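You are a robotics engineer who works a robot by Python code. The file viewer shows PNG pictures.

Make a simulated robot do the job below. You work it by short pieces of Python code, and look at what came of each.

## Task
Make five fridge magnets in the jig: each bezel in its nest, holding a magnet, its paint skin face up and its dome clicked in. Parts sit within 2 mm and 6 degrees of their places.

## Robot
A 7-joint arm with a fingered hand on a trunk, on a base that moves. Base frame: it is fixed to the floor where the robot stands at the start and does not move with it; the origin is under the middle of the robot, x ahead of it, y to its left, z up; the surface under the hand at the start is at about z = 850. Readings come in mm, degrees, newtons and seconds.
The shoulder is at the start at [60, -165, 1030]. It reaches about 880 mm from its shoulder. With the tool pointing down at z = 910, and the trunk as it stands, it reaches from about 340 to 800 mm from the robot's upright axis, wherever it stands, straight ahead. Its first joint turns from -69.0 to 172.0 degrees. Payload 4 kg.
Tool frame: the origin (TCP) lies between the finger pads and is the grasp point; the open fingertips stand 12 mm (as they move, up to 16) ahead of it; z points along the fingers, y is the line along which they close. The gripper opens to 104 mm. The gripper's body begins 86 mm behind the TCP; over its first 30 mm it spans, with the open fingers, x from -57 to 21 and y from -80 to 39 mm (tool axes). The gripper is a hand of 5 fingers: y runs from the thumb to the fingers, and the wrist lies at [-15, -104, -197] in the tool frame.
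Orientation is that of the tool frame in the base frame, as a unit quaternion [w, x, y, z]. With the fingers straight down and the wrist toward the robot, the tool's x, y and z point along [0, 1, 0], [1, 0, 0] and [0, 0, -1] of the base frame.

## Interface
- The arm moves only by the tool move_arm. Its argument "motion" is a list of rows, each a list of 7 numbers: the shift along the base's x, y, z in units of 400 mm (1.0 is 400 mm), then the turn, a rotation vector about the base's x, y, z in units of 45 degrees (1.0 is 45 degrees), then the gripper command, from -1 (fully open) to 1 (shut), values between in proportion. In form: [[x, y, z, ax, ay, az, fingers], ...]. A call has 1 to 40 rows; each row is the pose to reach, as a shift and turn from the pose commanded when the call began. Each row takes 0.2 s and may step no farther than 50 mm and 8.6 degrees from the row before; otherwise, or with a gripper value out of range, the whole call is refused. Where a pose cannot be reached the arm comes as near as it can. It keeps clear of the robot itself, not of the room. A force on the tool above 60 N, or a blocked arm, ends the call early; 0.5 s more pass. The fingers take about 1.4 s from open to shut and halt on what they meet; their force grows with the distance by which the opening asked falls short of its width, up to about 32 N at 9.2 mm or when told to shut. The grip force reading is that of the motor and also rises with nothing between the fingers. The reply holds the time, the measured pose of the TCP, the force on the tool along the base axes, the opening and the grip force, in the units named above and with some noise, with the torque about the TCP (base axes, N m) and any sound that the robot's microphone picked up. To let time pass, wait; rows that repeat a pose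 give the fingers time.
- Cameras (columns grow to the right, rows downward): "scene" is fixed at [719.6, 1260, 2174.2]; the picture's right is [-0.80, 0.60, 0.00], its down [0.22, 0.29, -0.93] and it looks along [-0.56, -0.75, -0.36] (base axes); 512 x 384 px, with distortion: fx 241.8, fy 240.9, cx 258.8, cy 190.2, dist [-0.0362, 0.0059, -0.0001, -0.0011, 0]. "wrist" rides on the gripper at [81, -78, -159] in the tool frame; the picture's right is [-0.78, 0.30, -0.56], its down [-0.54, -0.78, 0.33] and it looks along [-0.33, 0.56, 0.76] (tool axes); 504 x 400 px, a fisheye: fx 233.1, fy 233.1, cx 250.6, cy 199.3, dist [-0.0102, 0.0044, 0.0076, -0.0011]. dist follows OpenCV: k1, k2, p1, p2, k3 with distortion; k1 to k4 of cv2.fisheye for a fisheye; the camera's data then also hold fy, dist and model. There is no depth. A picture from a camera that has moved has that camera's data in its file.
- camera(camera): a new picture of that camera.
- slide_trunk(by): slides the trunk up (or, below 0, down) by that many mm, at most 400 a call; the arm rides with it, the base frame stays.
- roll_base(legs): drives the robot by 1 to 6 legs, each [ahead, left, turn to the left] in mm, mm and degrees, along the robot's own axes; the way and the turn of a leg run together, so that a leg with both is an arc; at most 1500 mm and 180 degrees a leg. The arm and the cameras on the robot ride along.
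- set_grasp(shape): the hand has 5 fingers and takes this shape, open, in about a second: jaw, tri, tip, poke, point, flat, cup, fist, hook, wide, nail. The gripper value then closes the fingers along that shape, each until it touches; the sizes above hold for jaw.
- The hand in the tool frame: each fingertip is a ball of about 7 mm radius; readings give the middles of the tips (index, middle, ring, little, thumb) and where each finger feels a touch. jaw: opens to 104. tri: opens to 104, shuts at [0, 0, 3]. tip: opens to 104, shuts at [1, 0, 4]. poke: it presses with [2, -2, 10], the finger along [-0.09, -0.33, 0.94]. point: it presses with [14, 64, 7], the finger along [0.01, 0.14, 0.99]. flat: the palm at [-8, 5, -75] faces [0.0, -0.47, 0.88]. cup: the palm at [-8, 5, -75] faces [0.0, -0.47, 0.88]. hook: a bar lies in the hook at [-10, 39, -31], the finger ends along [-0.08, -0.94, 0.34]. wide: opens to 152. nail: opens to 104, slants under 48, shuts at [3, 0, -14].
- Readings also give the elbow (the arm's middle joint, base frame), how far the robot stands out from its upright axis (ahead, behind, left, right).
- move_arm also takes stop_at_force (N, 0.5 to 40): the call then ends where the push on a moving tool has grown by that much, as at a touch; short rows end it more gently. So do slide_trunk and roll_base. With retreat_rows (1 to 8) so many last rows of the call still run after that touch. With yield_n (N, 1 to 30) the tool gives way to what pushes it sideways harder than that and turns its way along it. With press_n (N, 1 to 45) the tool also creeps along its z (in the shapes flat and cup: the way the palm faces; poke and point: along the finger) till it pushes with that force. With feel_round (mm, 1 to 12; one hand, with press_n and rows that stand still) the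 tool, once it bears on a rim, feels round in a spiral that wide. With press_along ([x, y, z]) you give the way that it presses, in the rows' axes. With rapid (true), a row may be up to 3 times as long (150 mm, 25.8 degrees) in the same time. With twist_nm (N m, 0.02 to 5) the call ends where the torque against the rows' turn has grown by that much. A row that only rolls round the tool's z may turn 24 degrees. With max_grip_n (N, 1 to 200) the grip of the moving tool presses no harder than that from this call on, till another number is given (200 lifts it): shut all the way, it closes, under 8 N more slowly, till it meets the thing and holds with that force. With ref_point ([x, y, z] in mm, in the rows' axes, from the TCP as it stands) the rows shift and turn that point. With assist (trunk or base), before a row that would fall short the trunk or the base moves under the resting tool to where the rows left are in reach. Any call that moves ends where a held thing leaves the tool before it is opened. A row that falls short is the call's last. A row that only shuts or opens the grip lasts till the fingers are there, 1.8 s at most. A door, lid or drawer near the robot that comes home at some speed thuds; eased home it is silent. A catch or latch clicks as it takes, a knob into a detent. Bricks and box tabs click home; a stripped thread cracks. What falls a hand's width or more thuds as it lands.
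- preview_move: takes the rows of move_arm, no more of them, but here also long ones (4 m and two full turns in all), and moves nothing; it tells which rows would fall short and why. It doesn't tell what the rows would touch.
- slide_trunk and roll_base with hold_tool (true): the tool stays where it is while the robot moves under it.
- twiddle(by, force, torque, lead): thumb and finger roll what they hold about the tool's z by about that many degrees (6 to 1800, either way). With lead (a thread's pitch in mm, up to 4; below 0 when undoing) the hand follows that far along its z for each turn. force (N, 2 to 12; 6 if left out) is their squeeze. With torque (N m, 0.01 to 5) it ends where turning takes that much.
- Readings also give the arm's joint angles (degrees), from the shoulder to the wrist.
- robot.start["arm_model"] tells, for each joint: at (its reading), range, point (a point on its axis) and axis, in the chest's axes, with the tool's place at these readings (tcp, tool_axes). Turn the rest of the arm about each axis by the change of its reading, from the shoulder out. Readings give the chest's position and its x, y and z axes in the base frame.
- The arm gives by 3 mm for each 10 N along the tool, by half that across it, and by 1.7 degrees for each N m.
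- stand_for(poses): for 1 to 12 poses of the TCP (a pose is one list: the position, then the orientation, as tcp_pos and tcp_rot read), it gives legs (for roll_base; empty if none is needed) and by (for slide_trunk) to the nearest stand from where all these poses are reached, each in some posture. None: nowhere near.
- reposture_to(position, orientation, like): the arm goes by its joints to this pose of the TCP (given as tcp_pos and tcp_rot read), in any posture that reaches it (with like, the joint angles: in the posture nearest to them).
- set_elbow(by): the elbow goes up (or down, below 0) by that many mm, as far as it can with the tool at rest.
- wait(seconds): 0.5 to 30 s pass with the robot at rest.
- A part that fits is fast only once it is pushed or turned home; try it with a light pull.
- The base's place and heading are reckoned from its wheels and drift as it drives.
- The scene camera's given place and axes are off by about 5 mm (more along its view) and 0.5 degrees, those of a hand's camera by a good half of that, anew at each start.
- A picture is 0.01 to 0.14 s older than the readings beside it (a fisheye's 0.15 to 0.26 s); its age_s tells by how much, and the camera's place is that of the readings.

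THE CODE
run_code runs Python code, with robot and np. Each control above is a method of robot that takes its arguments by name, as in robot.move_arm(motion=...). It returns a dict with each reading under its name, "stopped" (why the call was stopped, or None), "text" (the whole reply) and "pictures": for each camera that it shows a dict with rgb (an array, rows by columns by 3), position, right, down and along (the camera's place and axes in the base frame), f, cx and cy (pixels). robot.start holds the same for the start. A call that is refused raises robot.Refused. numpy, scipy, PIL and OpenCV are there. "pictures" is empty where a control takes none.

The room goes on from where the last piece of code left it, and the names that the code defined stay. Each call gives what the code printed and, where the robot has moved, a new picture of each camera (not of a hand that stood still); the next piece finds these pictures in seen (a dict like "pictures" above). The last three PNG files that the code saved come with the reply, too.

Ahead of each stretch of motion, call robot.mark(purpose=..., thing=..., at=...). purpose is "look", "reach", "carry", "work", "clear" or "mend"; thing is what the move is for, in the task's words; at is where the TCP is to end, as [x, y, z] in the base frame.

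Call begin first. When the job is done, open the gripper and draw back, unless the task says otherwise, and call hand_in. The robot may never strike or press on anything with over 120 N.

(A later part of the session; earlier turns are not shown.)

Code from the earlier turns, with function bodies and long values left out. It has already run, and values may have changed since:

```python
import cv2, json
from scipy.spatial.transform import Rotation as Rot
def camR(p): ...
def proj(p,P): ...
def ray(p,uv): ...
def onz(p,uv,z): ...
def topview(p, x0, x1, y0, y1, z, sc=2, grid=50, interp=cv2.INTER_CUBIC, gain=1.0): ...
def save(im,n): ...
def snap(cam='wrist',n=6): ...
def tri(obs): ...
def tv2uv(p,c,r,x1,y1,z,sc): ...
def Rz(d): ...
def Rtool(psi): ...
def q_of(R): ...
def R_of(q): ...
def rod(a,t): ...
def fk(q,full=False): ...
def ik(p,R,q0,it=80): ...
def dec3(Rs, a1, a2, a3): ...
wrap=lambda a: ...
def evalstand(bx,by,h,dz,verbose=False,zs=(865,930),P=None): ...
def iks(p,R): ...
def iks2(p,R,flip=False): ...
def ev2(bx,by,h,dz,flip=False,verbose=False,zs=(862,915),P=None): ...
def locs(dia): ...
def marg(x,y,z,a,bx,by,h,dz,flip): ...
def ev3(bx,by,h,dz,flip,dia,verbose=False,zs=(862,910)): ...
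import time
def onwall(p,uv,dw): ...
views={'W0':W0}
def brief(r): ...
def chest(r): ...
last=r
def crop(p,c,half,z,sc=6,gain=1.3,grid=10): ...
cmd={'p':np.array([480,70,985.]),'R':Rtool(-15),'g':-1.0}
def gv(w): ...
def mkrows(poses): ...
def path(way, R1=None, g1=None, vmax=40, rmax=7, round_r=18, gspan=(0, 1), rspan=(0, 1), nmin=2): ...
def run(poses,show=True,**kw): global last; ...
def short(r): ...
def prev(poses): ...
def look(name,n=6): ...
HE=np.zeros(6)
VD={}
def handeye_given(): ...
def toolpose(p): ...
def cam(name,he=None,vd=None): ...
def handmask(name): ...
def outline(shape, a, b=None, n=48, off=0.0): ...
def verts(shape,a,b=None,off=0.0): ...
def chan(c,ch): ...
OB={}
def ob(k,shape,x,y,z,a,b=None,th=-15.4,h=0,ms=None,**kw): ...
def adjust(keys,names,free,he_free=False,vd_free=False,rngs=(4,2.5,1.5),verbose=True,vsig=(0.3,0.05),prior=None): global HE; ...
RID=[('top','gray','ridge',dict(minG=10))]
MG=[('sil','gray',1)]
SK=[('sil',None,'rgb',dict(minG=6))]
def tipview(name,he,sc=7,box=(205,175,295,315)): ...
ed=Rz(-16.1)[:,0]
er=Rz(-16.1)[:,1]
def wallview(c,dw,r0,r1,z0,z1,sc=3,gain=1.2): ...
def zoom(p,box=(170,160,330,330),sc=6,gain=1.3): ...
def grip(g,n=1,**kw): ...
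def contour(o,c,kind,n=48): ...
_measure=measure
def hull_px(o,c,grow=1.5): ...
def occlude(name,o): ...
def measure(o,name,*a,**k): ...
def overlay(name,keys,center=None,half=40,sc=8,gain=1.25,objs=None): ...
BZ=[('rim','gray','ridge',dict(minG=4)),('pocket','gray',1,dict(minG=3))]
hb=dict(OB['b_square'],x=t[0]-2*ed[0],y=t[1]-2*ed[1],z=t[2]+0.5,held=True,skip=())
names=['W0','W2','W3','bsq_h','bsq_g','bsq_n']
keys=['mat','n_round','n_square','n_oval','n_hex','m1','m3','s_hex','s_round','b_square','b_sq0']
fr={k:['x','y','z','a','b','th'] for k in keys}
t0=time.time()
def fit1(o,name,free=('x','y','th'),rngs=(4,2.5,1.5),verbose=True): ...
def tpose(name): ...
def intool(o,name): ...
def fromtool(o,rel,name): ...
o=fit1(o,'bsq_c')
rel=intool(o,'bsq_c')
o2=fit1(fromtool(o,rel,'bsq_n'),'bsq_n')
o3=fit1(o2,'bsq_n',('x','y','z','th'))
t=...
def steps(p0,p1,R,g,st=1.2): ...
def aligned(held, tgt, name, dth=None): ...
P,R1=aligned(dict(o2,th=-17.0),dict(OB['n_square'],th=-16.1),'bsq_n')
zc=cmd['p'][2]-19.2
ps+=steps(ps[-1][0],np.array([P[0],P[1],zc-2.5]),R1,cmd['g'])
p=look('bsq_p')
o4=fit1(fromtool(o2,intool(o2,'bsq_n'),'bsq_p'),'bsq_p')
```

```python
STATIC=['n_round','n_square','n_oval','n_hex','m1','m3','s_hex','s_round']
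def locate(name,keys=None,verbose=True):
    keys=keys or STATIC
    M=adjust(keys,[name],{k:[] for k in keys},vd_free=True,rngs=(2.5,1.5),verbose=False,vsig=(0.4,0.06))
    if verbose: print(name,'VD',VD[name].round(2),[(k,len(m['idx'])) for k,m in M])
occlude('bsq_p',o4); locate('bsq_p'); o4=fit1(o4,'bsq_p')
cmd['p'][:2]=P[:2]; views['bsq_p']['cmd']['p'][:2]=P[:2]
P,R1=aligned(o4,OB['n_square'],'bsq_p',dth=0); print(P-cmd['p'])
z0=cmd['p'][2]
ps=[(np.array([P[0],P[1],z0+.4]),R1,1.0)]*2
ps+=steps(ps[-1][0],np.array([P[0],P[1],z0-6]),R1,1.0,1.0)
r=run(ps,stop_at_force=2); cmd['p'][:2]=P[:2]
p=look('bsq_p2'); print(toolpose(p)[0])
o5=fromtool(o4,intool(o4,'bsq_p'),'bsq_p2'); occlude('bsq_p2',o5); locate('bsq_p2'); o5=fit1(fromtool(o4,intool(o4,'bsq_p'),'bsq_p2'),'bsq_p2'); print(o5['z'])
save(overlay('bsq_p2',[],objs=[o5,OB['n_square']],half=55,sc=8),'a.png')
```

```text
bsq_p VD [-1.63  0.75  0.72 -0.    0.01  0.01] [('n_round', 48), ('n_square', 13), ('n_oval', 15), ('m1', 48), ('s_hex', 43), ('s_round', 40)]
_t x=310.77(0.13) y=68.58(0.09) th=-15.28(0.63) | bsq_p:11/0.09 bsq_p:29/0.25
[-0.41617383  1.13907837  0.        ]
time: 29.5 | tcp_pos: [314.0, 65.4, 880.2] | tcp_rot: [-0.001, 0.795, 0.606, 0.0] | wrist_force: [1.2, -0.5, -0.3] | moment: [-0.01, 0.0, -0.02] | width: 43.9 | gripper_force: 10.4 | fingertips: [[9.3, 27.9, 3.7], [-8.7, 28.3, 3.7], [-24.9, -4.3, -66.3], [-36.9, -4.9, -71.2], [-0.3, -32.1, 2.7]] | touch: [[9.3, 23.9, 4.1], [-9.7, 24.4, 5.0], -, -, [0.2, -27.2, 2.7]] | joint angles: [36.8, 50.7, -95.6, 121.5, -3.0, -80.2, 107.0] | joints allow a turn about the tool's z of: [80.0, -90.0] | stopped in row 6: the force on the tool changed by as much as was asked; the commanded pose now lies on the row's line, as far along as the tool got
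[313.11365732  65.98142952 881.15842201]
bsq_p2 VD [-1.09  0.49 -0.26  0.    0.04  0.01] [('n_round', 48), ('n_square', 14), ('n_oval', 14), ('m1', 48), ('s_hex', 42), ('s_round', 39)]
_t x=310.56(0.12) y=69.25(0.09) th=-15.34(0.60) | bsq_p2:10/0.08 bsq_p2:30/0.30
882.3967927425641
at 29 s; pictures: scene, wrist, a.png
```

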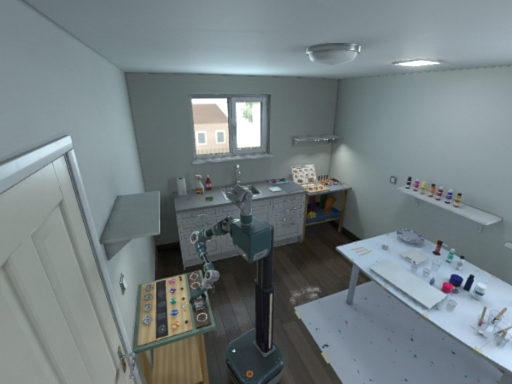

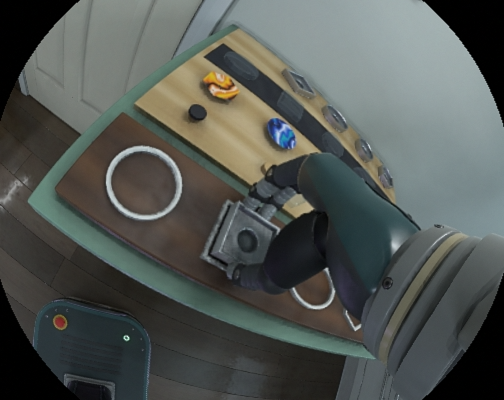

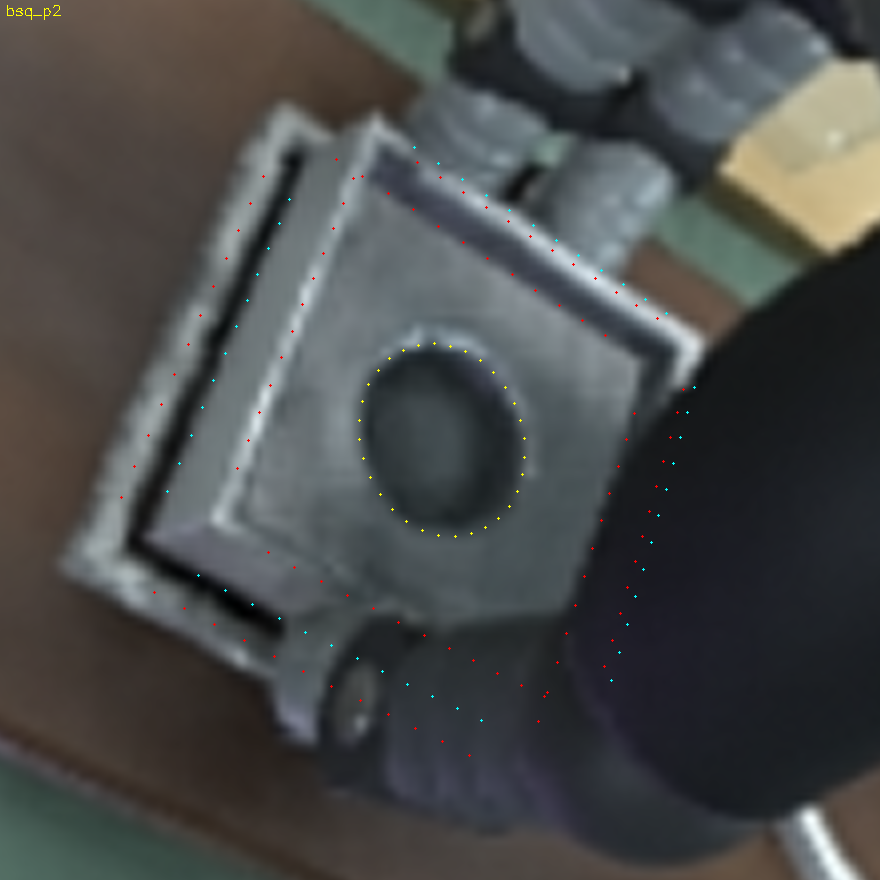

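```python
robot.mark(purpose='clear',thing='square bezel',at=cmd['p'].tolist())
grip(gv(62))
p=look('bsq_o'); occlude('bsq_o',o5); locate('bsq_o')
OB['B_square']=dict(fit1(o5,'bsq_o'),held=False,z=881.0); 
bz=dict(rw=1.3,pr=10.7,pd=7.1,h=13.5,ms=BZ)
def init(k,shape,uvname,xy860,z,a,b=None,**kw):
    # xy860: place read from the first top view (z 860, uncalibrated)
    X=onz(cam(uvname),proj(views[uvname],[*xy860,860]),z)[0]; ob(k,shape,X[0],X[1],z,a,b,th=-16.1,**kw)
init('b_diamond','diamond','W0',(638,-26),873,37,28,**bz); init('b_oval','oval','W0',(611,-124),873,33.5,23.5,**bz)
init('b_round','round','W0',(585,-222),873,27.5,**bz); init('b_hex','hex','W0',(555,-318),873,25.8,**bz)
adjust(['b_diamond','b_oval'],['W0'],['x','y','th','a','b'],rngs=(3,2,1.5)); adjust(['b_round'],['W0','W2'],['x','y','a'],rngs=(3,2,1.5))
for k in('b_diamond','b_oval','b_round','b_hex'): print(k,np.round([np.dot([OB[k]['x'],OB[k]['y'],0],v) for v in(ed,er)],1))
for k in('b_sq0','n_round','n_square','n_oval','n_hex'): print(k,np.round([np.dot([OB[k]['x'],OB[k]['y'],0],v) for v in(ed,er)],1))
save(np.hstack([overlay('W0',[k],half=28,sc=6) for k in('b_diamond','b_oval','b_round','b_hex')]),'a.png')
save(overlay('bsq_o',['B_square','n_square'],half=55,sc=8),'b.png')
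for nm,(x,y) in (('bdi',(628,-20)),('ndi',(227,-219)),('bhx',(545,-308)),('nhx',(255,-123)),('sdi',(410,-167)),('ddi',(490,-190))):
    print(nm,[(a,[round(marg(x,y,z,a,-37.5,200,0,350,True)[0]) for z in(868,915)]) for a in((21,-53) if nm[1]=='d' else (14,-46))])
```

```text
time: 31.0 | tcp_pos: [313.4, 65.6, 881.0] | tcp_rot: [-0.001, 0.795, 0.606, 0.0] | wrist_force: [-0.6, 0.5, -0.1] | mean force: [0.15, 0.02, -0.05] | moment: [0.03, 0.01, 0.01] | width: 61.6 | gripper_force: 0.0 | fingertips: [[9.2, 38.2, 4.0], [-8.5, 37.9, 4.1], [-24.9, -6.3, -58.7], [-37.4, -8.7, -63.9], [0.1, -40.1, 2.7]] | joint angles: [36.7, 50.7, -95.6, 121.5, -3.1, -80.2, 107.0] | joints allow a turn about the tool's z of: [80.0, -90.0]
bsq_o VD [-2.35 -0.19  0.2  -0.08  0.09 -0.05] [('n_round', 48), ('n_square', 12), ('n_oval', 13), ('m1', 48), ('s_hex', 39), ('s_round', 41)]
_t x=309.18(0.10) y=72.70(0.10) th=-17.66(0.49) | bsq_o:18/0.23 bsq_o:32/0.40
b_diamond x=624.47(0.13) y=-20.80(0.14) th=-16.36(0.50) a=40.44(0.50) b=29.18(0.37) | W0:48/0.18 W0:32/0.21
b_oval x=596.77(0.16) y=-117.38(0.16) th=-16.38(0.93) a=34.45(0.24) b=22.25(0.25) | W0:43/0.22 W0:30/0.25
b_round x=569.27(0.19) y=-212.65(0.19) a=26.68(0.24) | W0:22/0.22 W0:32/0.15
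b_diamond [605.7 153.2]
b_oval [605.9  52.7]
b_round [605.9 -46.4]
b_hex [ 602.6 -140.5]
b_sq0 [605.  253.3]
n_round [279. 253.]
n_square [278.8 153.1]
n_oval [278.9  53. ]
n_hex [278.9 -47.3]
bdi [(21, [35, 45]), (-53, [33, 43])]
ndi [(21, [38, 38]), (-53, [42, 31])]
bhx [(14, [6, 25]), (-46, [37, 46])]
nhx [(14, [34, 34]), (-46, [35, 23])]
sdi [(21, [55, 57]), (-53, [49, 46])]
ddi [(21, [54, 56]), (-53, [55, 51])]
at 31 s; pictures: scene, wrist, a.png, b.png
```

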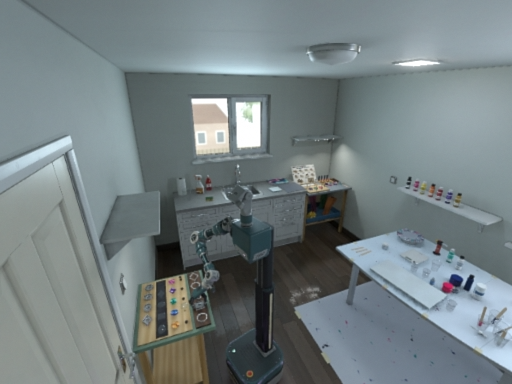

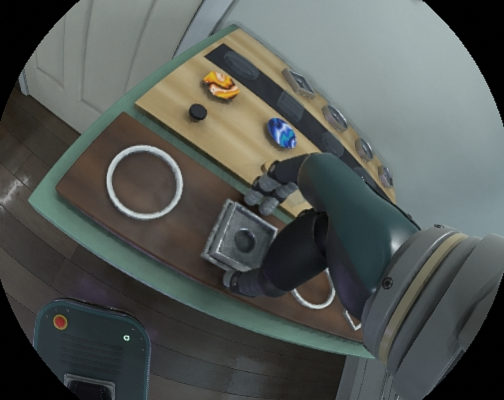

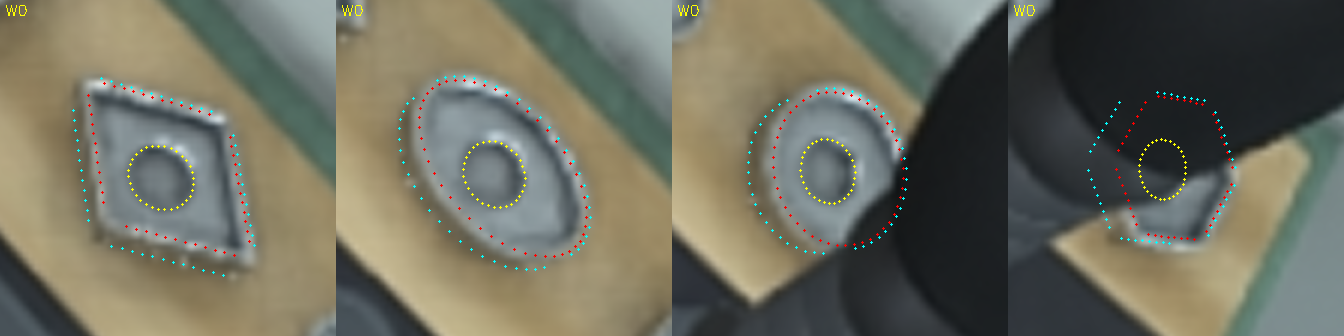

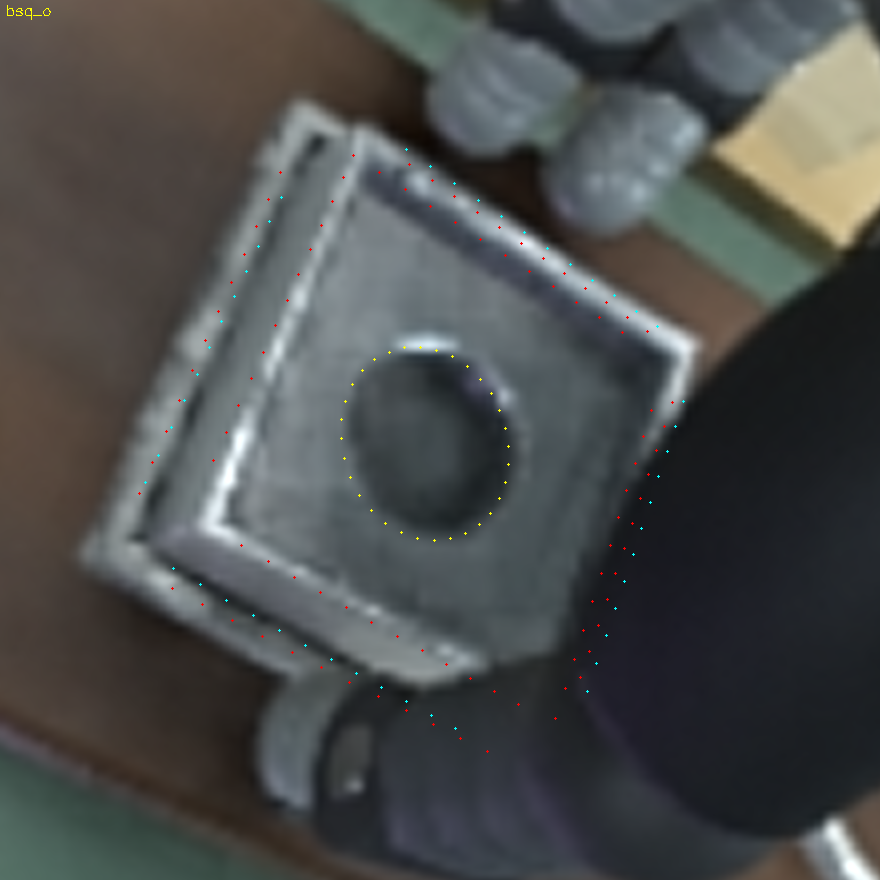

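```python
oo=fit1(dict(OB['B_square'],held=True,x=310.3,y=69.7,z=879,th=-16),'bsq_o',('x','y','z','th'))
oo2=fit1(dict(oo,rx=0.01,ry=0.01),'bsq_o',('x','y','z','th','rx','ry'))
save(np.hstack([overlay('bsq_o',[],objs=[oo],half=45,sc=7),overlay('bsq_o',[],objs=[oo2],half=45,sc=7)]),'a.png')
save(np.hstack([zoom(views[n],(190,185,295,300),6) for n in('bsq_p2','bsq_o')]),'b.png')
print([ (n,toolpose(views[n])[0].round(2),tpose(n)[0].round(2)) for n in('bsq_p','bsq_p2','bsq_o')])
```

```text
_t x=310.86(0.25) y=69.54(0.40) z=876.95(0.75) th=-15.47(0.43) | bsq_o:18/0.11 bsq_o:32/0.21
_t x=311.24(0.59) y=68.83(1.03) z=875.60(1.91) th=-15.40(0.46) rx=-0.49(1.02) ry=-0.80(0.81) | bsq_o:19/0.12 bsq_o:32/0.21
[('bsq_p', array([313.71,  65.1 , 880.43]), array([312.07,  65.86, 881.15])), ('bsq_p2', array([313.11,  65.98, 881.16]), array([311.93,  66.49, 880.85])), ('bsq_o', array([313.97,  67.21, 880.13]), array([311.29,  66.75, 880.39]))]
at 31 s; pictures: a.png, b.png
```

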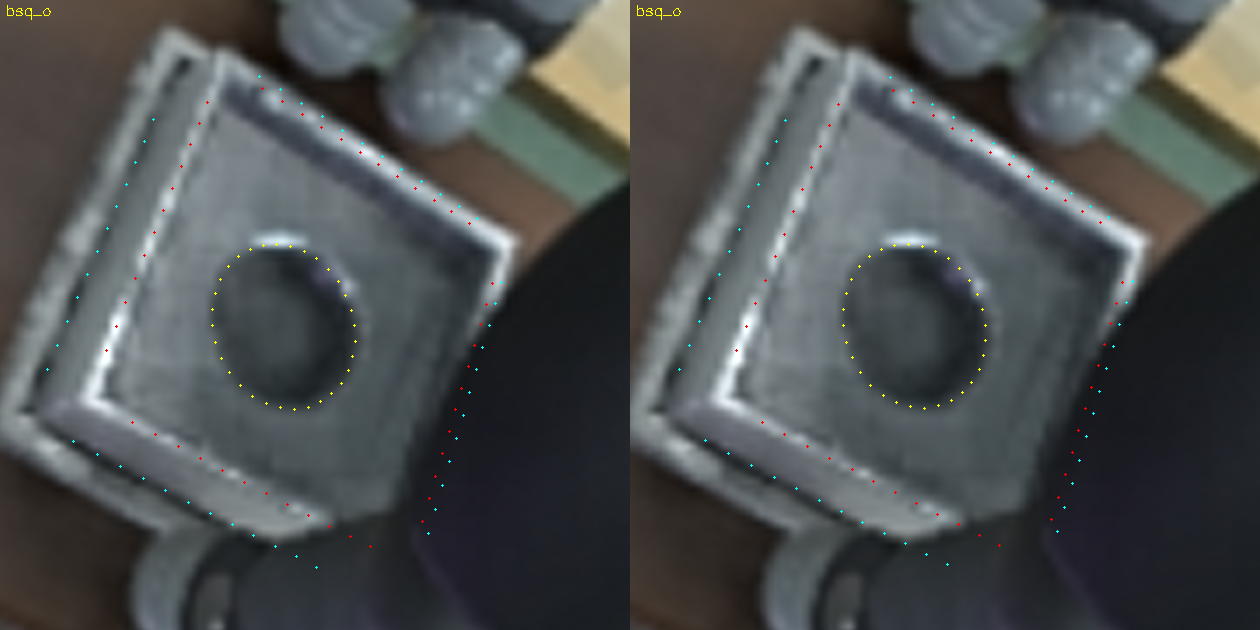

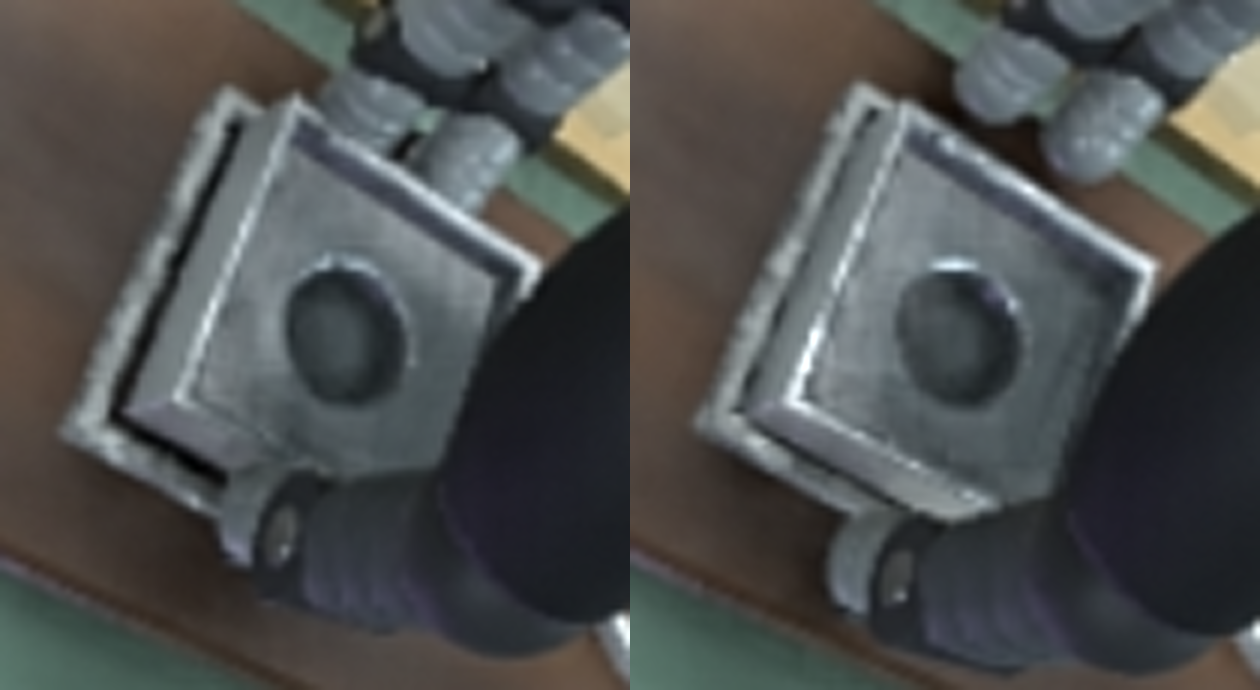

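```python
OB['B_square']=dict(oo,held=False,h=14.5)
ZT=912
def xy(o,z): return np.array([o['x'],o['y'],z])
def goto(P,psi,w=None,zt=ZT,vmax=38,check=True,**kw):
    p0=cmd['p']; way=[]
    if p0[2]<zt-3: way.append([p0[0],p0[1],zt])
    if P[2]<zt-3: way.append([P[0],P[1],zt])
    way.append(P)
    ps=path(way,Rtool(psi) if np.isscalar(psi) else psi,None if w is None else gv(w),vmax=vmax,round_r=13,rspan=(.2,.9),gspan=(.25,.8))
    if check:
        t=prev(ps)
        if not t.startswith('every row'): print(t); raise RuntimeError('reach')
    return run(ps,**kw)
o=OB['b_diamond']
robot.mark(purpose='reach',thing='diamond bezel',at=xy(o,874).tolist())
goto(xy(o,902),-52,64)
p=look('bdi_h'); locate('bdi_h',['mat','s_hex','s_round'])
o=fit1(o,['bdi_h'],('x','y','th'))
save(overlay('bdi_h',[],objs=[o],half=55,sc=8),'a.png')
```

```text
time: 34.4 | tcp_pos: [624.7, -21.3, 902.3] | tcp_rot: [0.001, 0.945, 0.326, 0.0] | wrist_force: [0.2, -0.8, -0.2] | moment: [0.02, -0.01, 0.0] | width: 62.2 | gripper_force: 0.0 | fingertips: [[9.2, 38.2, 4.0], [-9.3, 38.9, 3.0], [-24.7, -6.8, -54.7], [-35.2, -8.9, -62.3], [0.1, -40.1, 2.7]] | joint angles: [56.1, 26.0, -77.2, 58.4, 26.0, -72.7, 97.1] | joints allow a turn about the tool's z of: [40.0, -60.0]
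bdi_h VD [-1.14  0.06  0.91 -0.01  0.14 -0.01] [('mat', 53), ('s_round', 10)]
_t x=628.30(0.08) y=-19.79(0.09) th=-17.09(0.40) | bdi_h:45/0.42 bdi_h:31/0.19
at 34 s; pictures: scene, wrist, a.png
```

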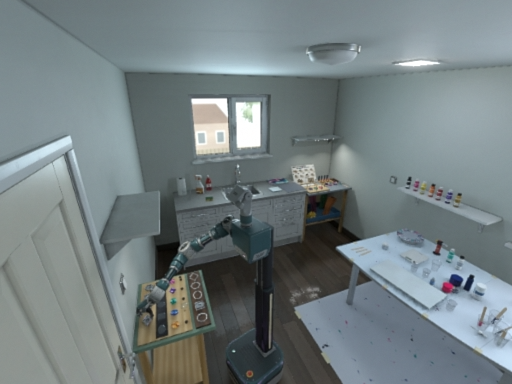

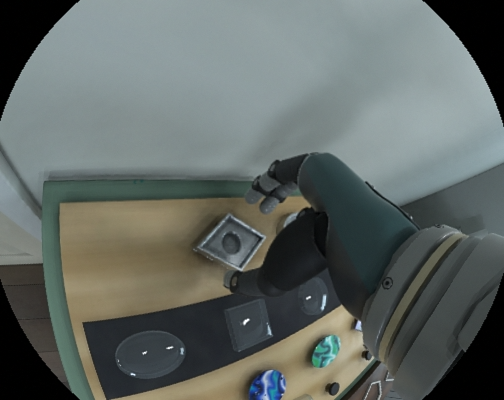

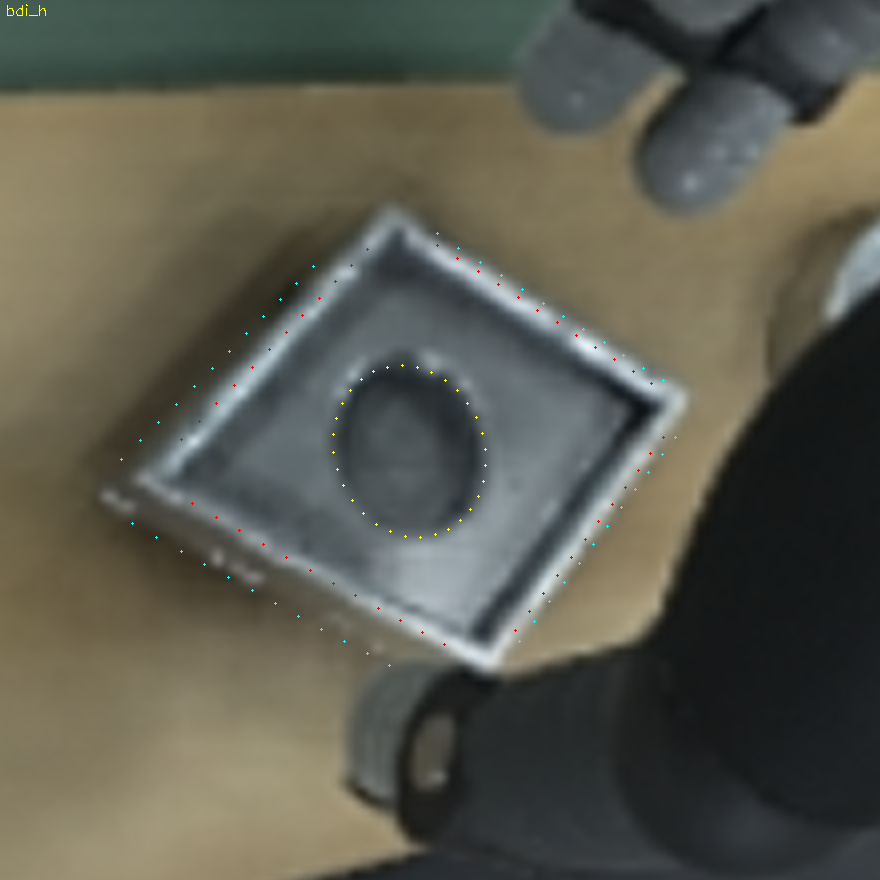

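```python
VS=(0.8,0.06)
def adjust(keys,names,free,he_free=False,vd_free=False,rngs=(4,2.5,1.5),verbose=True,vsig=None,prior=None,iters=4):
    global HE
    vsig=vsig or VS
    fk_={k:[f for f in (free[k] if isinstance(free,dict) else free) if not(f=='th' and OB[k]['shape']=='round') and not(f=='b' and OB[k]['b'] is None)] for k in keys}
    slots=[(k,f) for k in keys for f in fk_[k]]; si={s_:i for i,s_ in enumerate(slots)}; ns=len(slots)
    ih=ns; iv=ns+6*he_free; N=iv+6*len(names)*vd_free; x_init={s_:OB[s_[0]].get(s_[1],0.0) for s_ in slots}
    for n in names: VD.setdefault(n,np.zeros(6))
    for rng in rngs:
        M=[(k,measure(OB[k],n,*m[:3],rng=rng,**(m[3] if len(m)>3 else {}))) for k in keys for n in names if n not in OB[k].get('skip',()) and ('only' not in OB[k] or n in OB[k]['only']) for m in OB[k]['ms']]
        M=[(k,m) for k,m in M if len(m['idx'])>=5]
        for it in range(iters):
            H=np.zeros((N,N)); b=np.zeros(N); E=[]; Cs={}
            for n in names:
                cs=[cam(n)]
                if he_free: cs+=[cam(n,HE+np.eye(6)[i]*1e-2) for i in range(6)]
                if vd_free: cs+=[cam(n,None,VD[n]+np.eye(6)[i]*1e-2) for i in range(6)]
                Cs[n]=cs
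            for k,m in M:
                cs=Cs[m['name']]; o=OB[k]
                ev=lambda c,P3:((proj(c,P3)-m['tg'])*m['nv']).sum(1)
                P3=contour(o,cs[0],m['kind'])[0][m['idx']]; e=ev(cs[0],P3); E.append(e); J=[];I=[]
                for f in fk_[k]:
                    J.append((ev(cs[0],contour(dict(o,**{f:o.get(f,0.0)+1e-3}),cs[0],m['kind'])[0][m['idx']])-e)/1e-3); I.append(si[(k,f)])
                for c in cs[1:]: J.append((ev(c,P3)-e)/1e-2)
                if he_free: I+=list(range(ih,ih+6))
                if vd_free: j=iv+6*names.index(m['name']); I+=list(range(j,j+6))
                if not I: continue
                J=np.clip(np.array(J).T,-30,30); sg=o.get('sig',0.35); w=1/(sg**2+e**2)
                H[np.ix_(I,I)]+=J.T@(J*w[:,None]); b[I]-=J.T@(w*e)
            def pri(i,v,sg): H[i,i]+=1/sg**2; b[i]-=v/sg**2
            for s_,i in si.items():
                if prior and s_ in prior: pri(i,OB[s_[0]].get(s_[1],0.0)-prior[s_][0],prior[s_][1])
                else: pri(i,OB[s_[0]].get(s_[1],0.0)-x_init[s_],20)
            if he_free:
                for i in range(6): pri(ih+i,HE[i],3 if i<3 else .3)
            if vd_free:
                for j,n in enumerate(names):
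                    sg=np.array([8,8,1,.1,.1,.5]) if n=='W0' else np.repeat(vsig,3)
                    for i in range(6): pri(iv+6*j+i,VD[n][i],sg[i])
            d=np.linalg.solve(H,b)
            for (k,f),i in si.items(): OB[k][f]=OB[k].get(f,0.0)+d[i]
            if he_free: HE=HE+d[ih:ih+6]
            if vd_free:
                for j,n in enumerate(names): VD[n]=VD[n]+d[iv+6*j:iv+6*j+6]
    sd=np.sqrt(np.diag(np.linalg.inv(H)))
    if verbose:
        for k in keys:
            ee=[(m['name'],e) for (kk,m),e in zip(M,E) if kk==k]
            tail=' '.join('%s:%d/%.2f'%(n,len(e),np.median(np.abs(e))) for n,e in ee) if len(ee)<7 else '%d fits, worst %s'%(len(ee),sorted([(round(float(np.median(np.abs(e))),2),n) for n,e in ee])[-2:])
            print(k,' '.join('%s=%.2f(%.2f)'%(f,OB[k][f],sd[si[(k,f)]]) for f in fk_[k]),'|',tail)
        if he_free: print('HE',HE.round(2),sd[ih:ih+6].round(2))
        if vd_free and verbose>1:
            for n in names: print(n,VD[n].round(2))
    return M
def locate(name,keys=None,verbose=True,rngs=(3,2,1.5)):
    keys=keys or STATIC
    M=adjust(keys,[name],{k:[] for k in keys},vd_free=True,rngs=rngs,verbose=False)
    if verbose: print(name,'VD',VD[name].round(2),[(k,len(m['idx'])) for k,m in M])
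init('s_oval','oval','W0',(447,-79),868.3,31,20.5,h=2,ms=SK); init('s_diamond','diamond','W0',(418,-182),868.3,34,24,h=2,ms=SK); init('s_square','square','W0',(395,-276),868.3,21.5,h=2,ms=SK)
init('m4','round','W0',(356,-159),869.5,10,h=3,ms=MG); init('m5','round','W0',(329,-258),869.5,10,h=3,ms=MG); init('m2','round','W0',(323,-291),861,10,h=3,ms=MG)
adjust(['s_oval','s_diamond','s_square','m4','m5','m2'],['W0','W2','W3'],['x','y','z','a','b','th'],rngs=(3,2,1.5))
VD['bdi_h']=np.zeros(6); adjust(['mat','s_round','s_oval','m3'],['bdi_h'],{k:[] for k in OB},vd_free=True,rngs=(6,4,2),vsig=(4,.06),verbose=2)
names=['W0','W2','W3','bsq_h','bsq_g','bsq_n','bsq_p2','bsq_o','bdi_h']
OB['b_square']['only']=('bsq_h','bsq_g'); OB['b_sq0']['only']=('W0','W2','W3'); OB['b_diamond']['only']=('W0','bdi_h'); OB['mat']['skip']=('bsq_n','bsq_p2','bsq_o'); OB['m3']['skip']=('bsq_n','bsq_p2','bsq_o')
OB['n_square']['only']=('W0','W2','W3')
keys=['mat','n_round','n_square','n_oval','n_hex','m1','m3','m4','m5','m2','s_hex','s_round','s_oval','s_diamond','s_square','b_square','b_sq0','b_diamond']
fr={k:['x','y','z','a','b','th'] for k in keys}; fr['b_square']=fr['b_sq0']=['x','y','z','th','rw','pr','pd']
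t0=time.time(); M=adjust(keys,names,fr,True,True,rngs=(3,2,1.5),verbose=2); print(time.time()-t0)
save(overlay('bdi_h',['mat','s_round','s_oval','m3','b_diamond'],center=(230,290),half=150,sc=4),'a.png')
```

```text
s_oval x=438.80(0.14) y=-71.27(0.22) z=867.14(0.55) a=29.96(0.18) b=19.44(0.14) th=-17.33(0.69) | W0:47/0.22 W2:29/0.36 W3:18/0.37
s_diamond x=409.37(0.12) y=-172.14(0.35) z=868.10(0.40) a=32.73(0.38) b=25.00(0.28) th=-17.28(0.50) | W0:34/0.16 W2:38/0.16 W3:40/0.20
s_square x=384.72(0.16) y=-264.18(0.64) z=868.86(0.71) a=20.87(0.13) th=-16.83(0.75) | W0:38/0.16 W2:42/0.20
m4 x=348.16(0.10) y=-149.53(0.21) z=869.25(0.28) a=9.94(0.07) | W0:48/0.01 W2:44/0.10 W3:46/0.10
m5 x=320.35(0.14) y=-245.68(0.35) z=869.23(0.35) a=10.01(0.08) | W0:48/0.15 W2:43/0.08 W3:42/0.13
m2 x=312.75(0.15) y=-284.18(0.42) z=861.35(0.41) a=9.94(0.09) | W0:48/0.01 W2:48/0.10 W3:21/0.10
mat  | bdi_h:72/0.10
s_round  | bdi_h:22/0.28
s_oval  | bdi_h:44/0.76
m3  | bdi_h:41/0.10
bdi_h [-5.41  1.05  2.46 -0.02  0.04  0.01]
mat x=516.85(1.16) y=-99.39(1.20) z=858.83(2.56) a=249.45(0.49) b=34.92(0.08) th=-16.06(0.12) | W0:144/0.09 W2:133/0.10 W3:73/0.10 bsq_h:94/0.10 bsq_g:71/0.09 bdi_h:72/0.00
n_round x=339.67(1.27) y=158.94(1.25) z=867.94(2.56) a=30.44(0.06) | W0:21/0.10 W2:48/0.11 W3:48/0.11 bsq_n:48/0.09 bsq_p2:48/0.10 bsq_o:48/0.10
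n_square x=312.20(1.20) y=63.19(1.20) z=867.93(2.57) a=27.75(0.07) th=-15.96(0.25) | W0:43/0.01 W2:48/0.09 W3:33/0.09
n_oval x=284.57(1.16) y=-32.69(1.19) z=867.65(2.57) a=36.37(0.12) b=26.29(0.10) th=-16.17(0.44) | W0:48/0.09 W2:48/0.10 W3:24/0.09 bsq_n:17/0.09 bsq_p2:14/0.08 bsq_o:13/0.09
n_hex x=257.02(1.24) y=-128.68(1.23) z=867.61(2.60) a=28.74(0.29) th=-15.82(0.66) | W0:23/0.01 W2:22/0.09 W3:19/0.00
m1 x=432.93(1.24) y=132.37(1.23) z=870.01(2.55) a=9.88(0.04) | W0:48/0.09 W2:48/0.11 W3:48/0.10 bsq_n:48/0.11 bsq_p2:48/0.09 bsq_o:48/0.10
m3 x=377.74(1.14) y=-59.16(1.16) z=869.98(2.56) a=9.95(0.05) | W0:48/0.09 W2:48/0.10 W3:45/0.10 bdi_h:45/0.10
m4 x=350.10(1.14) y=-155.21(1.18) z=869.94(2.58) a=9.90(0.07) | W0:48/0.01 W2:44/0.10 W3:45/0.10
m5 x=322.55(1.18) y=-251.11(1.29) z=869.93(2.61) a=9.98(0.09) | W0:48/0.13 W2:43/0.07 W3:42/0.13
m2 x=315.00(1.20) y=-289.57(1.36) z=862.02(2.63) a=9.90(0.09) | W0:48/0.08 W2:48/0.09 W3:21/0.10
s_hex x=495.37(1.24) y=114.63(1.23) z=868.87(2.56) a=21.99(0.06) th=-16.13(0.36) | 7 fits, worst [(0.21, 'bsq_n'), (0.21, 'bsq_o')]
s_round x=467.82(1.18) y=19.11(1.18) z=868.65(2.56) a=23.43(0.07) | 7 fits, worst [(0.28, 'W0'), (0.39, 'bdi_h')]
s_oval x=440.49(1.15) y=-75.64(1.16) z=869.39(2.57) a=28.08(0.17) b=19.49(0.12) th=-15.89(0.68) | W0:45/0.42 W2:31/0.40 W3:22/0.44 bdi_h:42/0.20
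s_diamond x=411.14(1.15) y=-177.58(1.22) z=868.88(2.60) a=32.64(0.38) b=24.80(0.28) th=-17.04(0.52) | W0:33/0.14 W2:41/0.17 W3:41/0.21
s_square x=386.73(1.18) y=-269.60(1.41) z=869.31(2.68) a=20.84(0.14) th=-16.78(0.76) | W0:39/0.24 W2:41/0.23
b_square x=672.70(1.35) y=92.54(1.35) z=873.77(2.64) th=-16.51(0.28) rw=1.43(0.11) pr=10.66(0.07) pd=6.86(0.18) | bsq_h:48/0.09 bsq_h:32/0.19 bsq_g:20/0.11 bsq_g:31/0.29
b_sq0 x=652.04(1.31) y=69.45(1.29) z=874.11(2.59) th=-15.11(0.45) rw=1.30(0.09) pr=10.66(0.09) pd=7.46(0.21) | W0:45/0.12 W0:32/0.18 W2:35/0.19 W2:28/0.19 W3:40/0.18 W3:32/0.12
b_diamond x=625.32(1.22) y=-26.35(1.24) z=873.16(2.57) a=39.83(0.24) b=29.07(0.18) th=-16.04(0.26) | W0:48/0.21 W0:32/0.19 bdi_h:45/0.09 bdi_h:31/0.11
HE [-0.96  3.17 -1.69  0.26 -0.05 -0.28] [1.74 1.48 2.11 0.08 0.07 0.1 ]
W0 [-0.53  0.77  0.19 -0.02  0.12 -0.14]
W2 [-1.34 -0.91 -0.66  0.03  0.04  0.08]
W3 [ 1.5   0.23 -0.58  0.07  0.01  0.  ]
bsq_h [ 0.26  0.62 -0.38  0.01 -0.01  0.01]
bsq_g [ 0.45 -0.15  0.44 -0.   -0.01  0.02]
bsq_n [ 1.14 -0.07 -0.47 -0.03 -0.03  0.01]
bsq_p2 [ 0.06  0.5  -0.82 -0.01 -0.03 -0.  ]
bsq_o [-1.32 -0.38 -0.26 -0.04  0.01 -0.06]
bdi_h [-0.77  0.31  2.59 -0.04  0.01 -0.06]
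10.767391443252563
at 34 s; pictures: a.png
```

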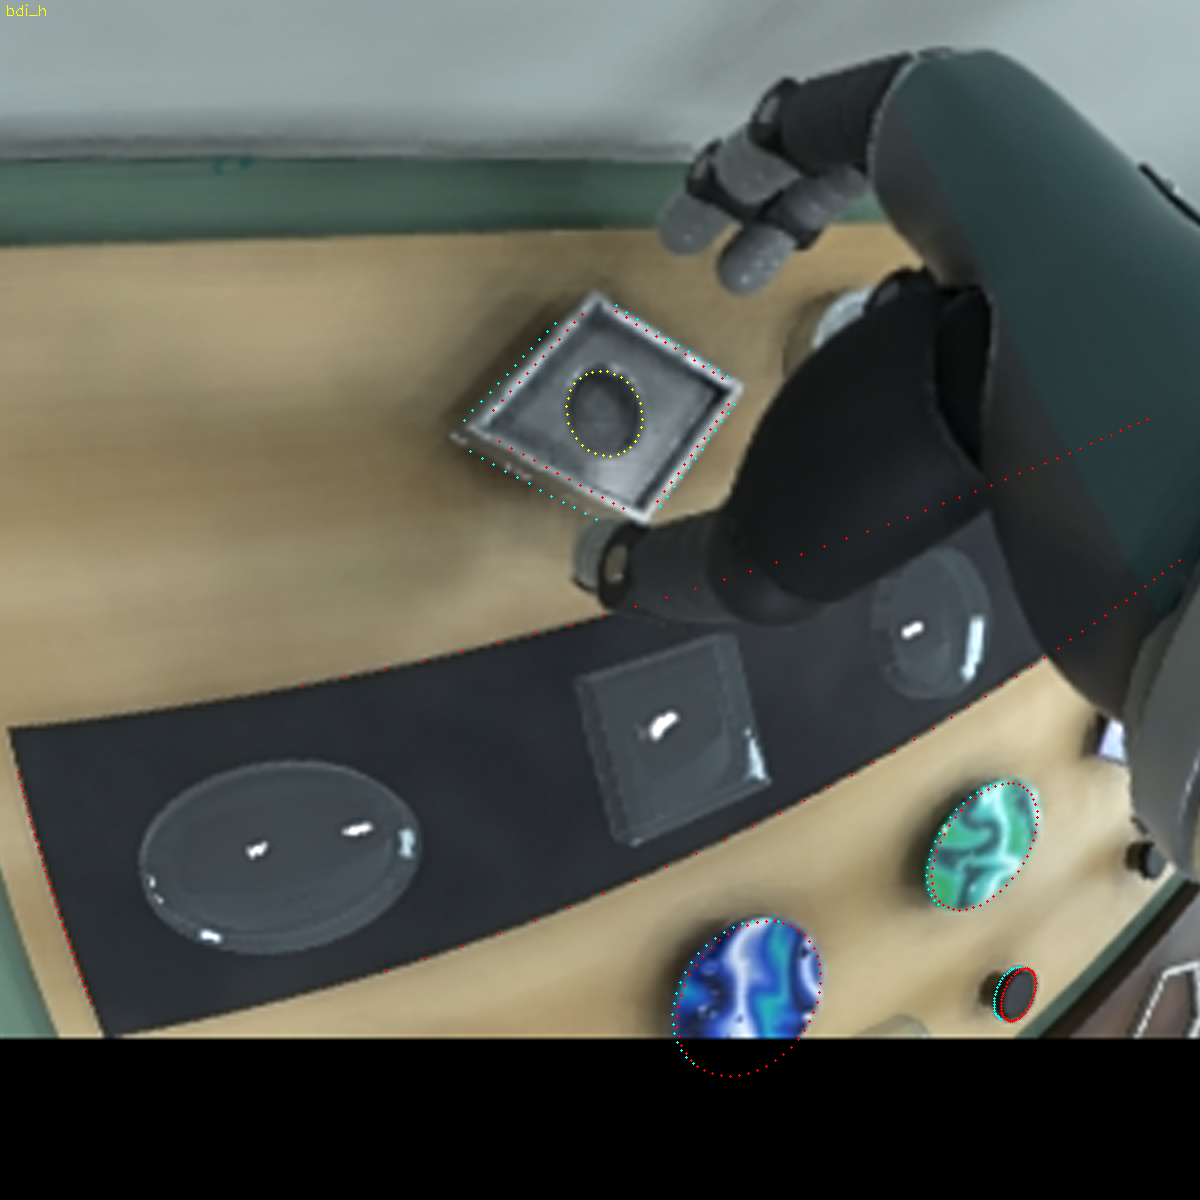

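```python
def aim(o,name,z,off=(0,0),psi=None):
    # commanded pose that puts the part at tool offset off, from a view's corrected pose
    t,R=tpose(name); c=views[name]['cmd']; yaw=np.degrees(np.arctan2(R[1,1],R[0,1]))
    d=0 if psi is None else psi-yaw; Rn=Rz(d)@R
    new=np.array([o['x'],o['y'],0])-Rn@np.array([off[0],off[1],0])
    return np.array([c['p'][0]+new[0]-t[0],c['p'][1]+new[1]-t[1],z]),Rz(d)@c['R']
o=OB['b_diamond']; print(intool(o,'bdi_h'))
ang=np.degrees(np.arctan2(o['b'],o['a'])); print(ang)
P,R1=aim(o,'bdi_h',874,(-1,-1.5),o['th']-ang); print(P-cmd['p'])
run(path([P+[0,0,14],P],R1,vmax=12,rspan=(0,.5),round_r=5),stop_at_force=3)
p=look('bdi_g',3); o1=fit1(o,'bdi_g'); print(intool(o1,'bdi_g'))
assert np.hypot(*intool(o1,'bdi_g')[0][:2])<5 and not last['stopped']
grip(1.0,max_grip_n=10)
p=look('bdi_c'); locate('bdi_c',['mat','s_oval','s_round']); o2=fit1(o1,'bdi_c'); print(intool(o2,'bdi_c'))
save(np.hstack([overlay('bdi_g',[],objs=[o1],half=48,sc=7),overlay('bdi_c',[],objs=[o2],half=48,sc=7)]),'a.png')
```

```text
(array([-4.08526985,  4.4196659 , 29.86032241]), np.float64(35.808622699261875))
36.1271219150486
[  1.20316933  -6.61094365 -28.        ]
time: 36.1 | tcp_pos: [626.5, -27.4, 872.3] | tcp_rot: [0.002, 0.946, 0.323, -0.001] | wrist_force: [-0.7, 0.3, 0.3] | moment: [-0.05, 0.0, -0.04] | width: 62.2 | gripper_force: 0.0 | fingertips: [[9.2, 38.2, 4.0], [-9.3, 38.9, 3.0], [-24.7, -6.8, -54.7], [-35.2, -8.9, -62.3], [0.1, -40.1, 2.7]] | joint angles: [54.4, 23.6, -77.1, 52.0, 24.9, -68.3, 97.0] | joints allow a turn about the tool's z of: [30.0, -60.0]
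_t x=625.32(20.00) y=-26.35(20.00) th=-16.04(20.00) | 
(array([-0.21518174, -0.82059447,  0.31663973]), np.float64(36.25709066838918))
time: 37.4 | tcp_pos: [626.2, -27.0, 872.4] | tcp_rot: [0.002, 0.946, 0.323, -0.001] | wrist_force: [0.2, -0.7, -0.4] | mean force: [0.06, 0.15, -0.03] | moment: [0.01, -0.03, -0.02] | width: 41.5 | gripper_force: 10.0 | fingertips: [[9.2, 27.5, 3.9], [-9.0, 26.4, 3.8], [-24.8, -7.4, -58.1], [-36.1, -7.8, -63.8], [-0.1, -31.4, 2.7]] | touch: [[8.9, 21.9, 3.7], [-9.7, 21.7, 3.7], -, -, [0.2, -25.3, 2.8]] | joint angles: [54.4, 23.6, -77.1, 52.1, 24.8, -68.3, 97.1] | joints allow a turn about the tool's z of: [30.0, -60.0]
bdi_c VD [ 1.1   0.27 -0.15 -0.03 -0.   -0.02] [('mat', 59), ('s_oval', 26), ('s_round', 16)]
_t x=625.32(20.00) y=-26.35(20.00) th=-16.04(20.00) | 
(array([-1.14553354, -0.78719825,  0.22094889]), np.float64(36.28896150525779))
at 37 s; pictures: scene, wrist, a.png
```

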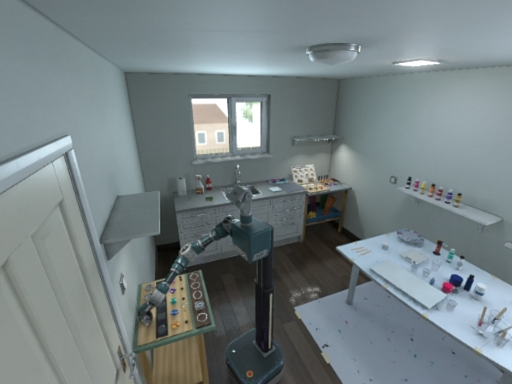

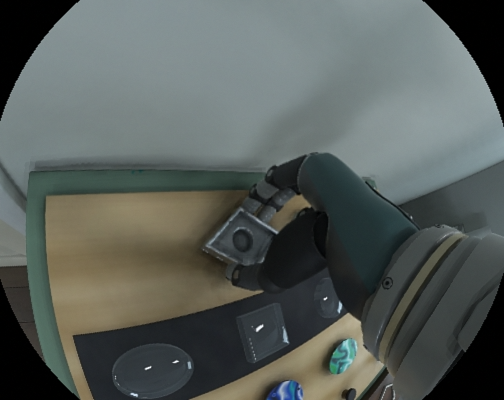

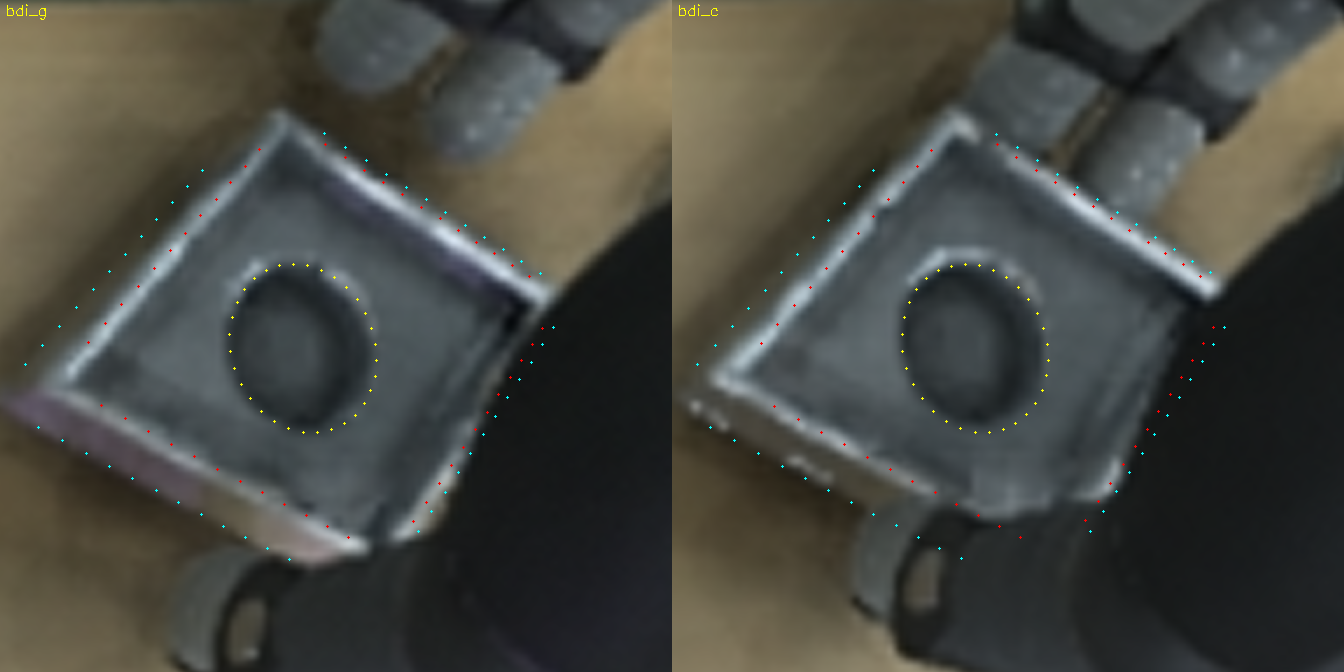

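```python
def fit1(o,name,free=('x','y','th'),rngs=(4,2.5,1.5),verbose=True,prior=None):
    OB['_t']={k:v for k,v in o.items() if k not in('skip','only')}
    adjust(['_t'],name if isinstance(name,list) else [name],list(free),rngs=rngs,verbose=verbose,prior={('_t',f):v for f,v in (prior or {}).items()}); return OB.pop('_t')
o2=fit1(o1,'bdi_c'); print(intool(o2,'bdi_c'))
o2t=fit1(o2,'bdi_c',('x','y','th','rx','ry')); print(intool(o2t,'bdi_c'))
ed=Rz(-16.05)[:,0]; er=Rz(-16.05)[:,1]
X=xy(OB['n_hex'],867.7)-100*er; ob('n_diamond','diamond',X[0],X[1],867.7,44.5,32.5,th=-16.05,ms=RID)
rel=intool(o2,'bdi_c'); n_=OB['n_diamond']; psi=n_['th']-rel[1]
T=xy(n_,897)-Rtool(psi)@np.r_[rel[0][:2],0]
robot.mark(purpose='carry',thing='diamond bezel',at=[T[0],T[1],881])
goto(T,psi)
p=look('bdi_n'); h=fromtool(o2,rel,'bdi_n'); occlude('bdi_n',h)
locate('bdi_n',['n_hex','n_oval','m3','m4','m5','m2','s_oval','s_diamond'])
h=fit1(fromtool(o2,rel,'bdi_n'),'bdi_n'); print(intool(h,'bdi_n'))
save(overlay('bdi_n',[],objs=[h,n_,OB['n_hex'],OB['m4'],OB['m5'],OB['m2']],center=(215,240),half=120,sc=5),'a.png')
```

```text
_t x=625.72(0.09) y=-26.18(0.09) th=-15.19(0.37) | bdi_c:17/0.12 bdi_c:32/0.20
(array([-0.72470471, -0.6821847 ,  0.22116683]), np.float64(37.13761271431275))
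_t x=625.59(0.11) y=-26.08(0.09) th=-15.75(0.42) rx=1.30(0.41) ry=-1.97(0.82) | bdi_c:17/0.09 bdi_c:32/0.20
(array([-0.76143882, -0.8339956 ,  0.22083933]), np.float64(36.584458712082586))
time: 42.0 | tcp_pos: [230.3, -224.3, 898.1] | tcp_rot: [-0.001, 0.949, 0.315, -0.001] | wrist_force: [-0.2, -0.2, -1.2] | moment: [-0.03, 0.03, 0.02] | width: 39.6 | gripper_force: 9.9 | fingertips: [[8.0, 26.9, 3.6], [-9.0, 26.4, 3.8], [-25.1, -4.3, -65.2], [-37.0, -6.2, -70.0], [-0.1, -31.4, 2.7]] | touch: [[8.8, 22.2, 3.4], [-8.9, 22.6, 3.5], -, -, [0.0, -25.5, 3.3]] | joint angles: [21.5, 87.4, -86.0, 119.9, 1.3, -61.3, 135.5] | joints allow a turn about the tool's z of: [80.0, -60.0]
bdi_n VD [-0.08  2.1   0.25 -0.01 -0.08 -0.12] [('n_hex', 41), ('n_oval', 24), ('m3', 48), ('m4', 48), ('m5', 48), ('m2', 48), ('s_oval', 24), ('s_diamond', 46)]
_t x=229.77(0.08) y=-221.85(0.09) th=-17.16(0.32) | bdi_n:18/0.13 bdi_n:32/0.27
(array([-0.49820214, -0.03182934,  0.21980626]), np.float64(36.14226398275659))
at 42 s; pictures: scene, wrist, a.png
```

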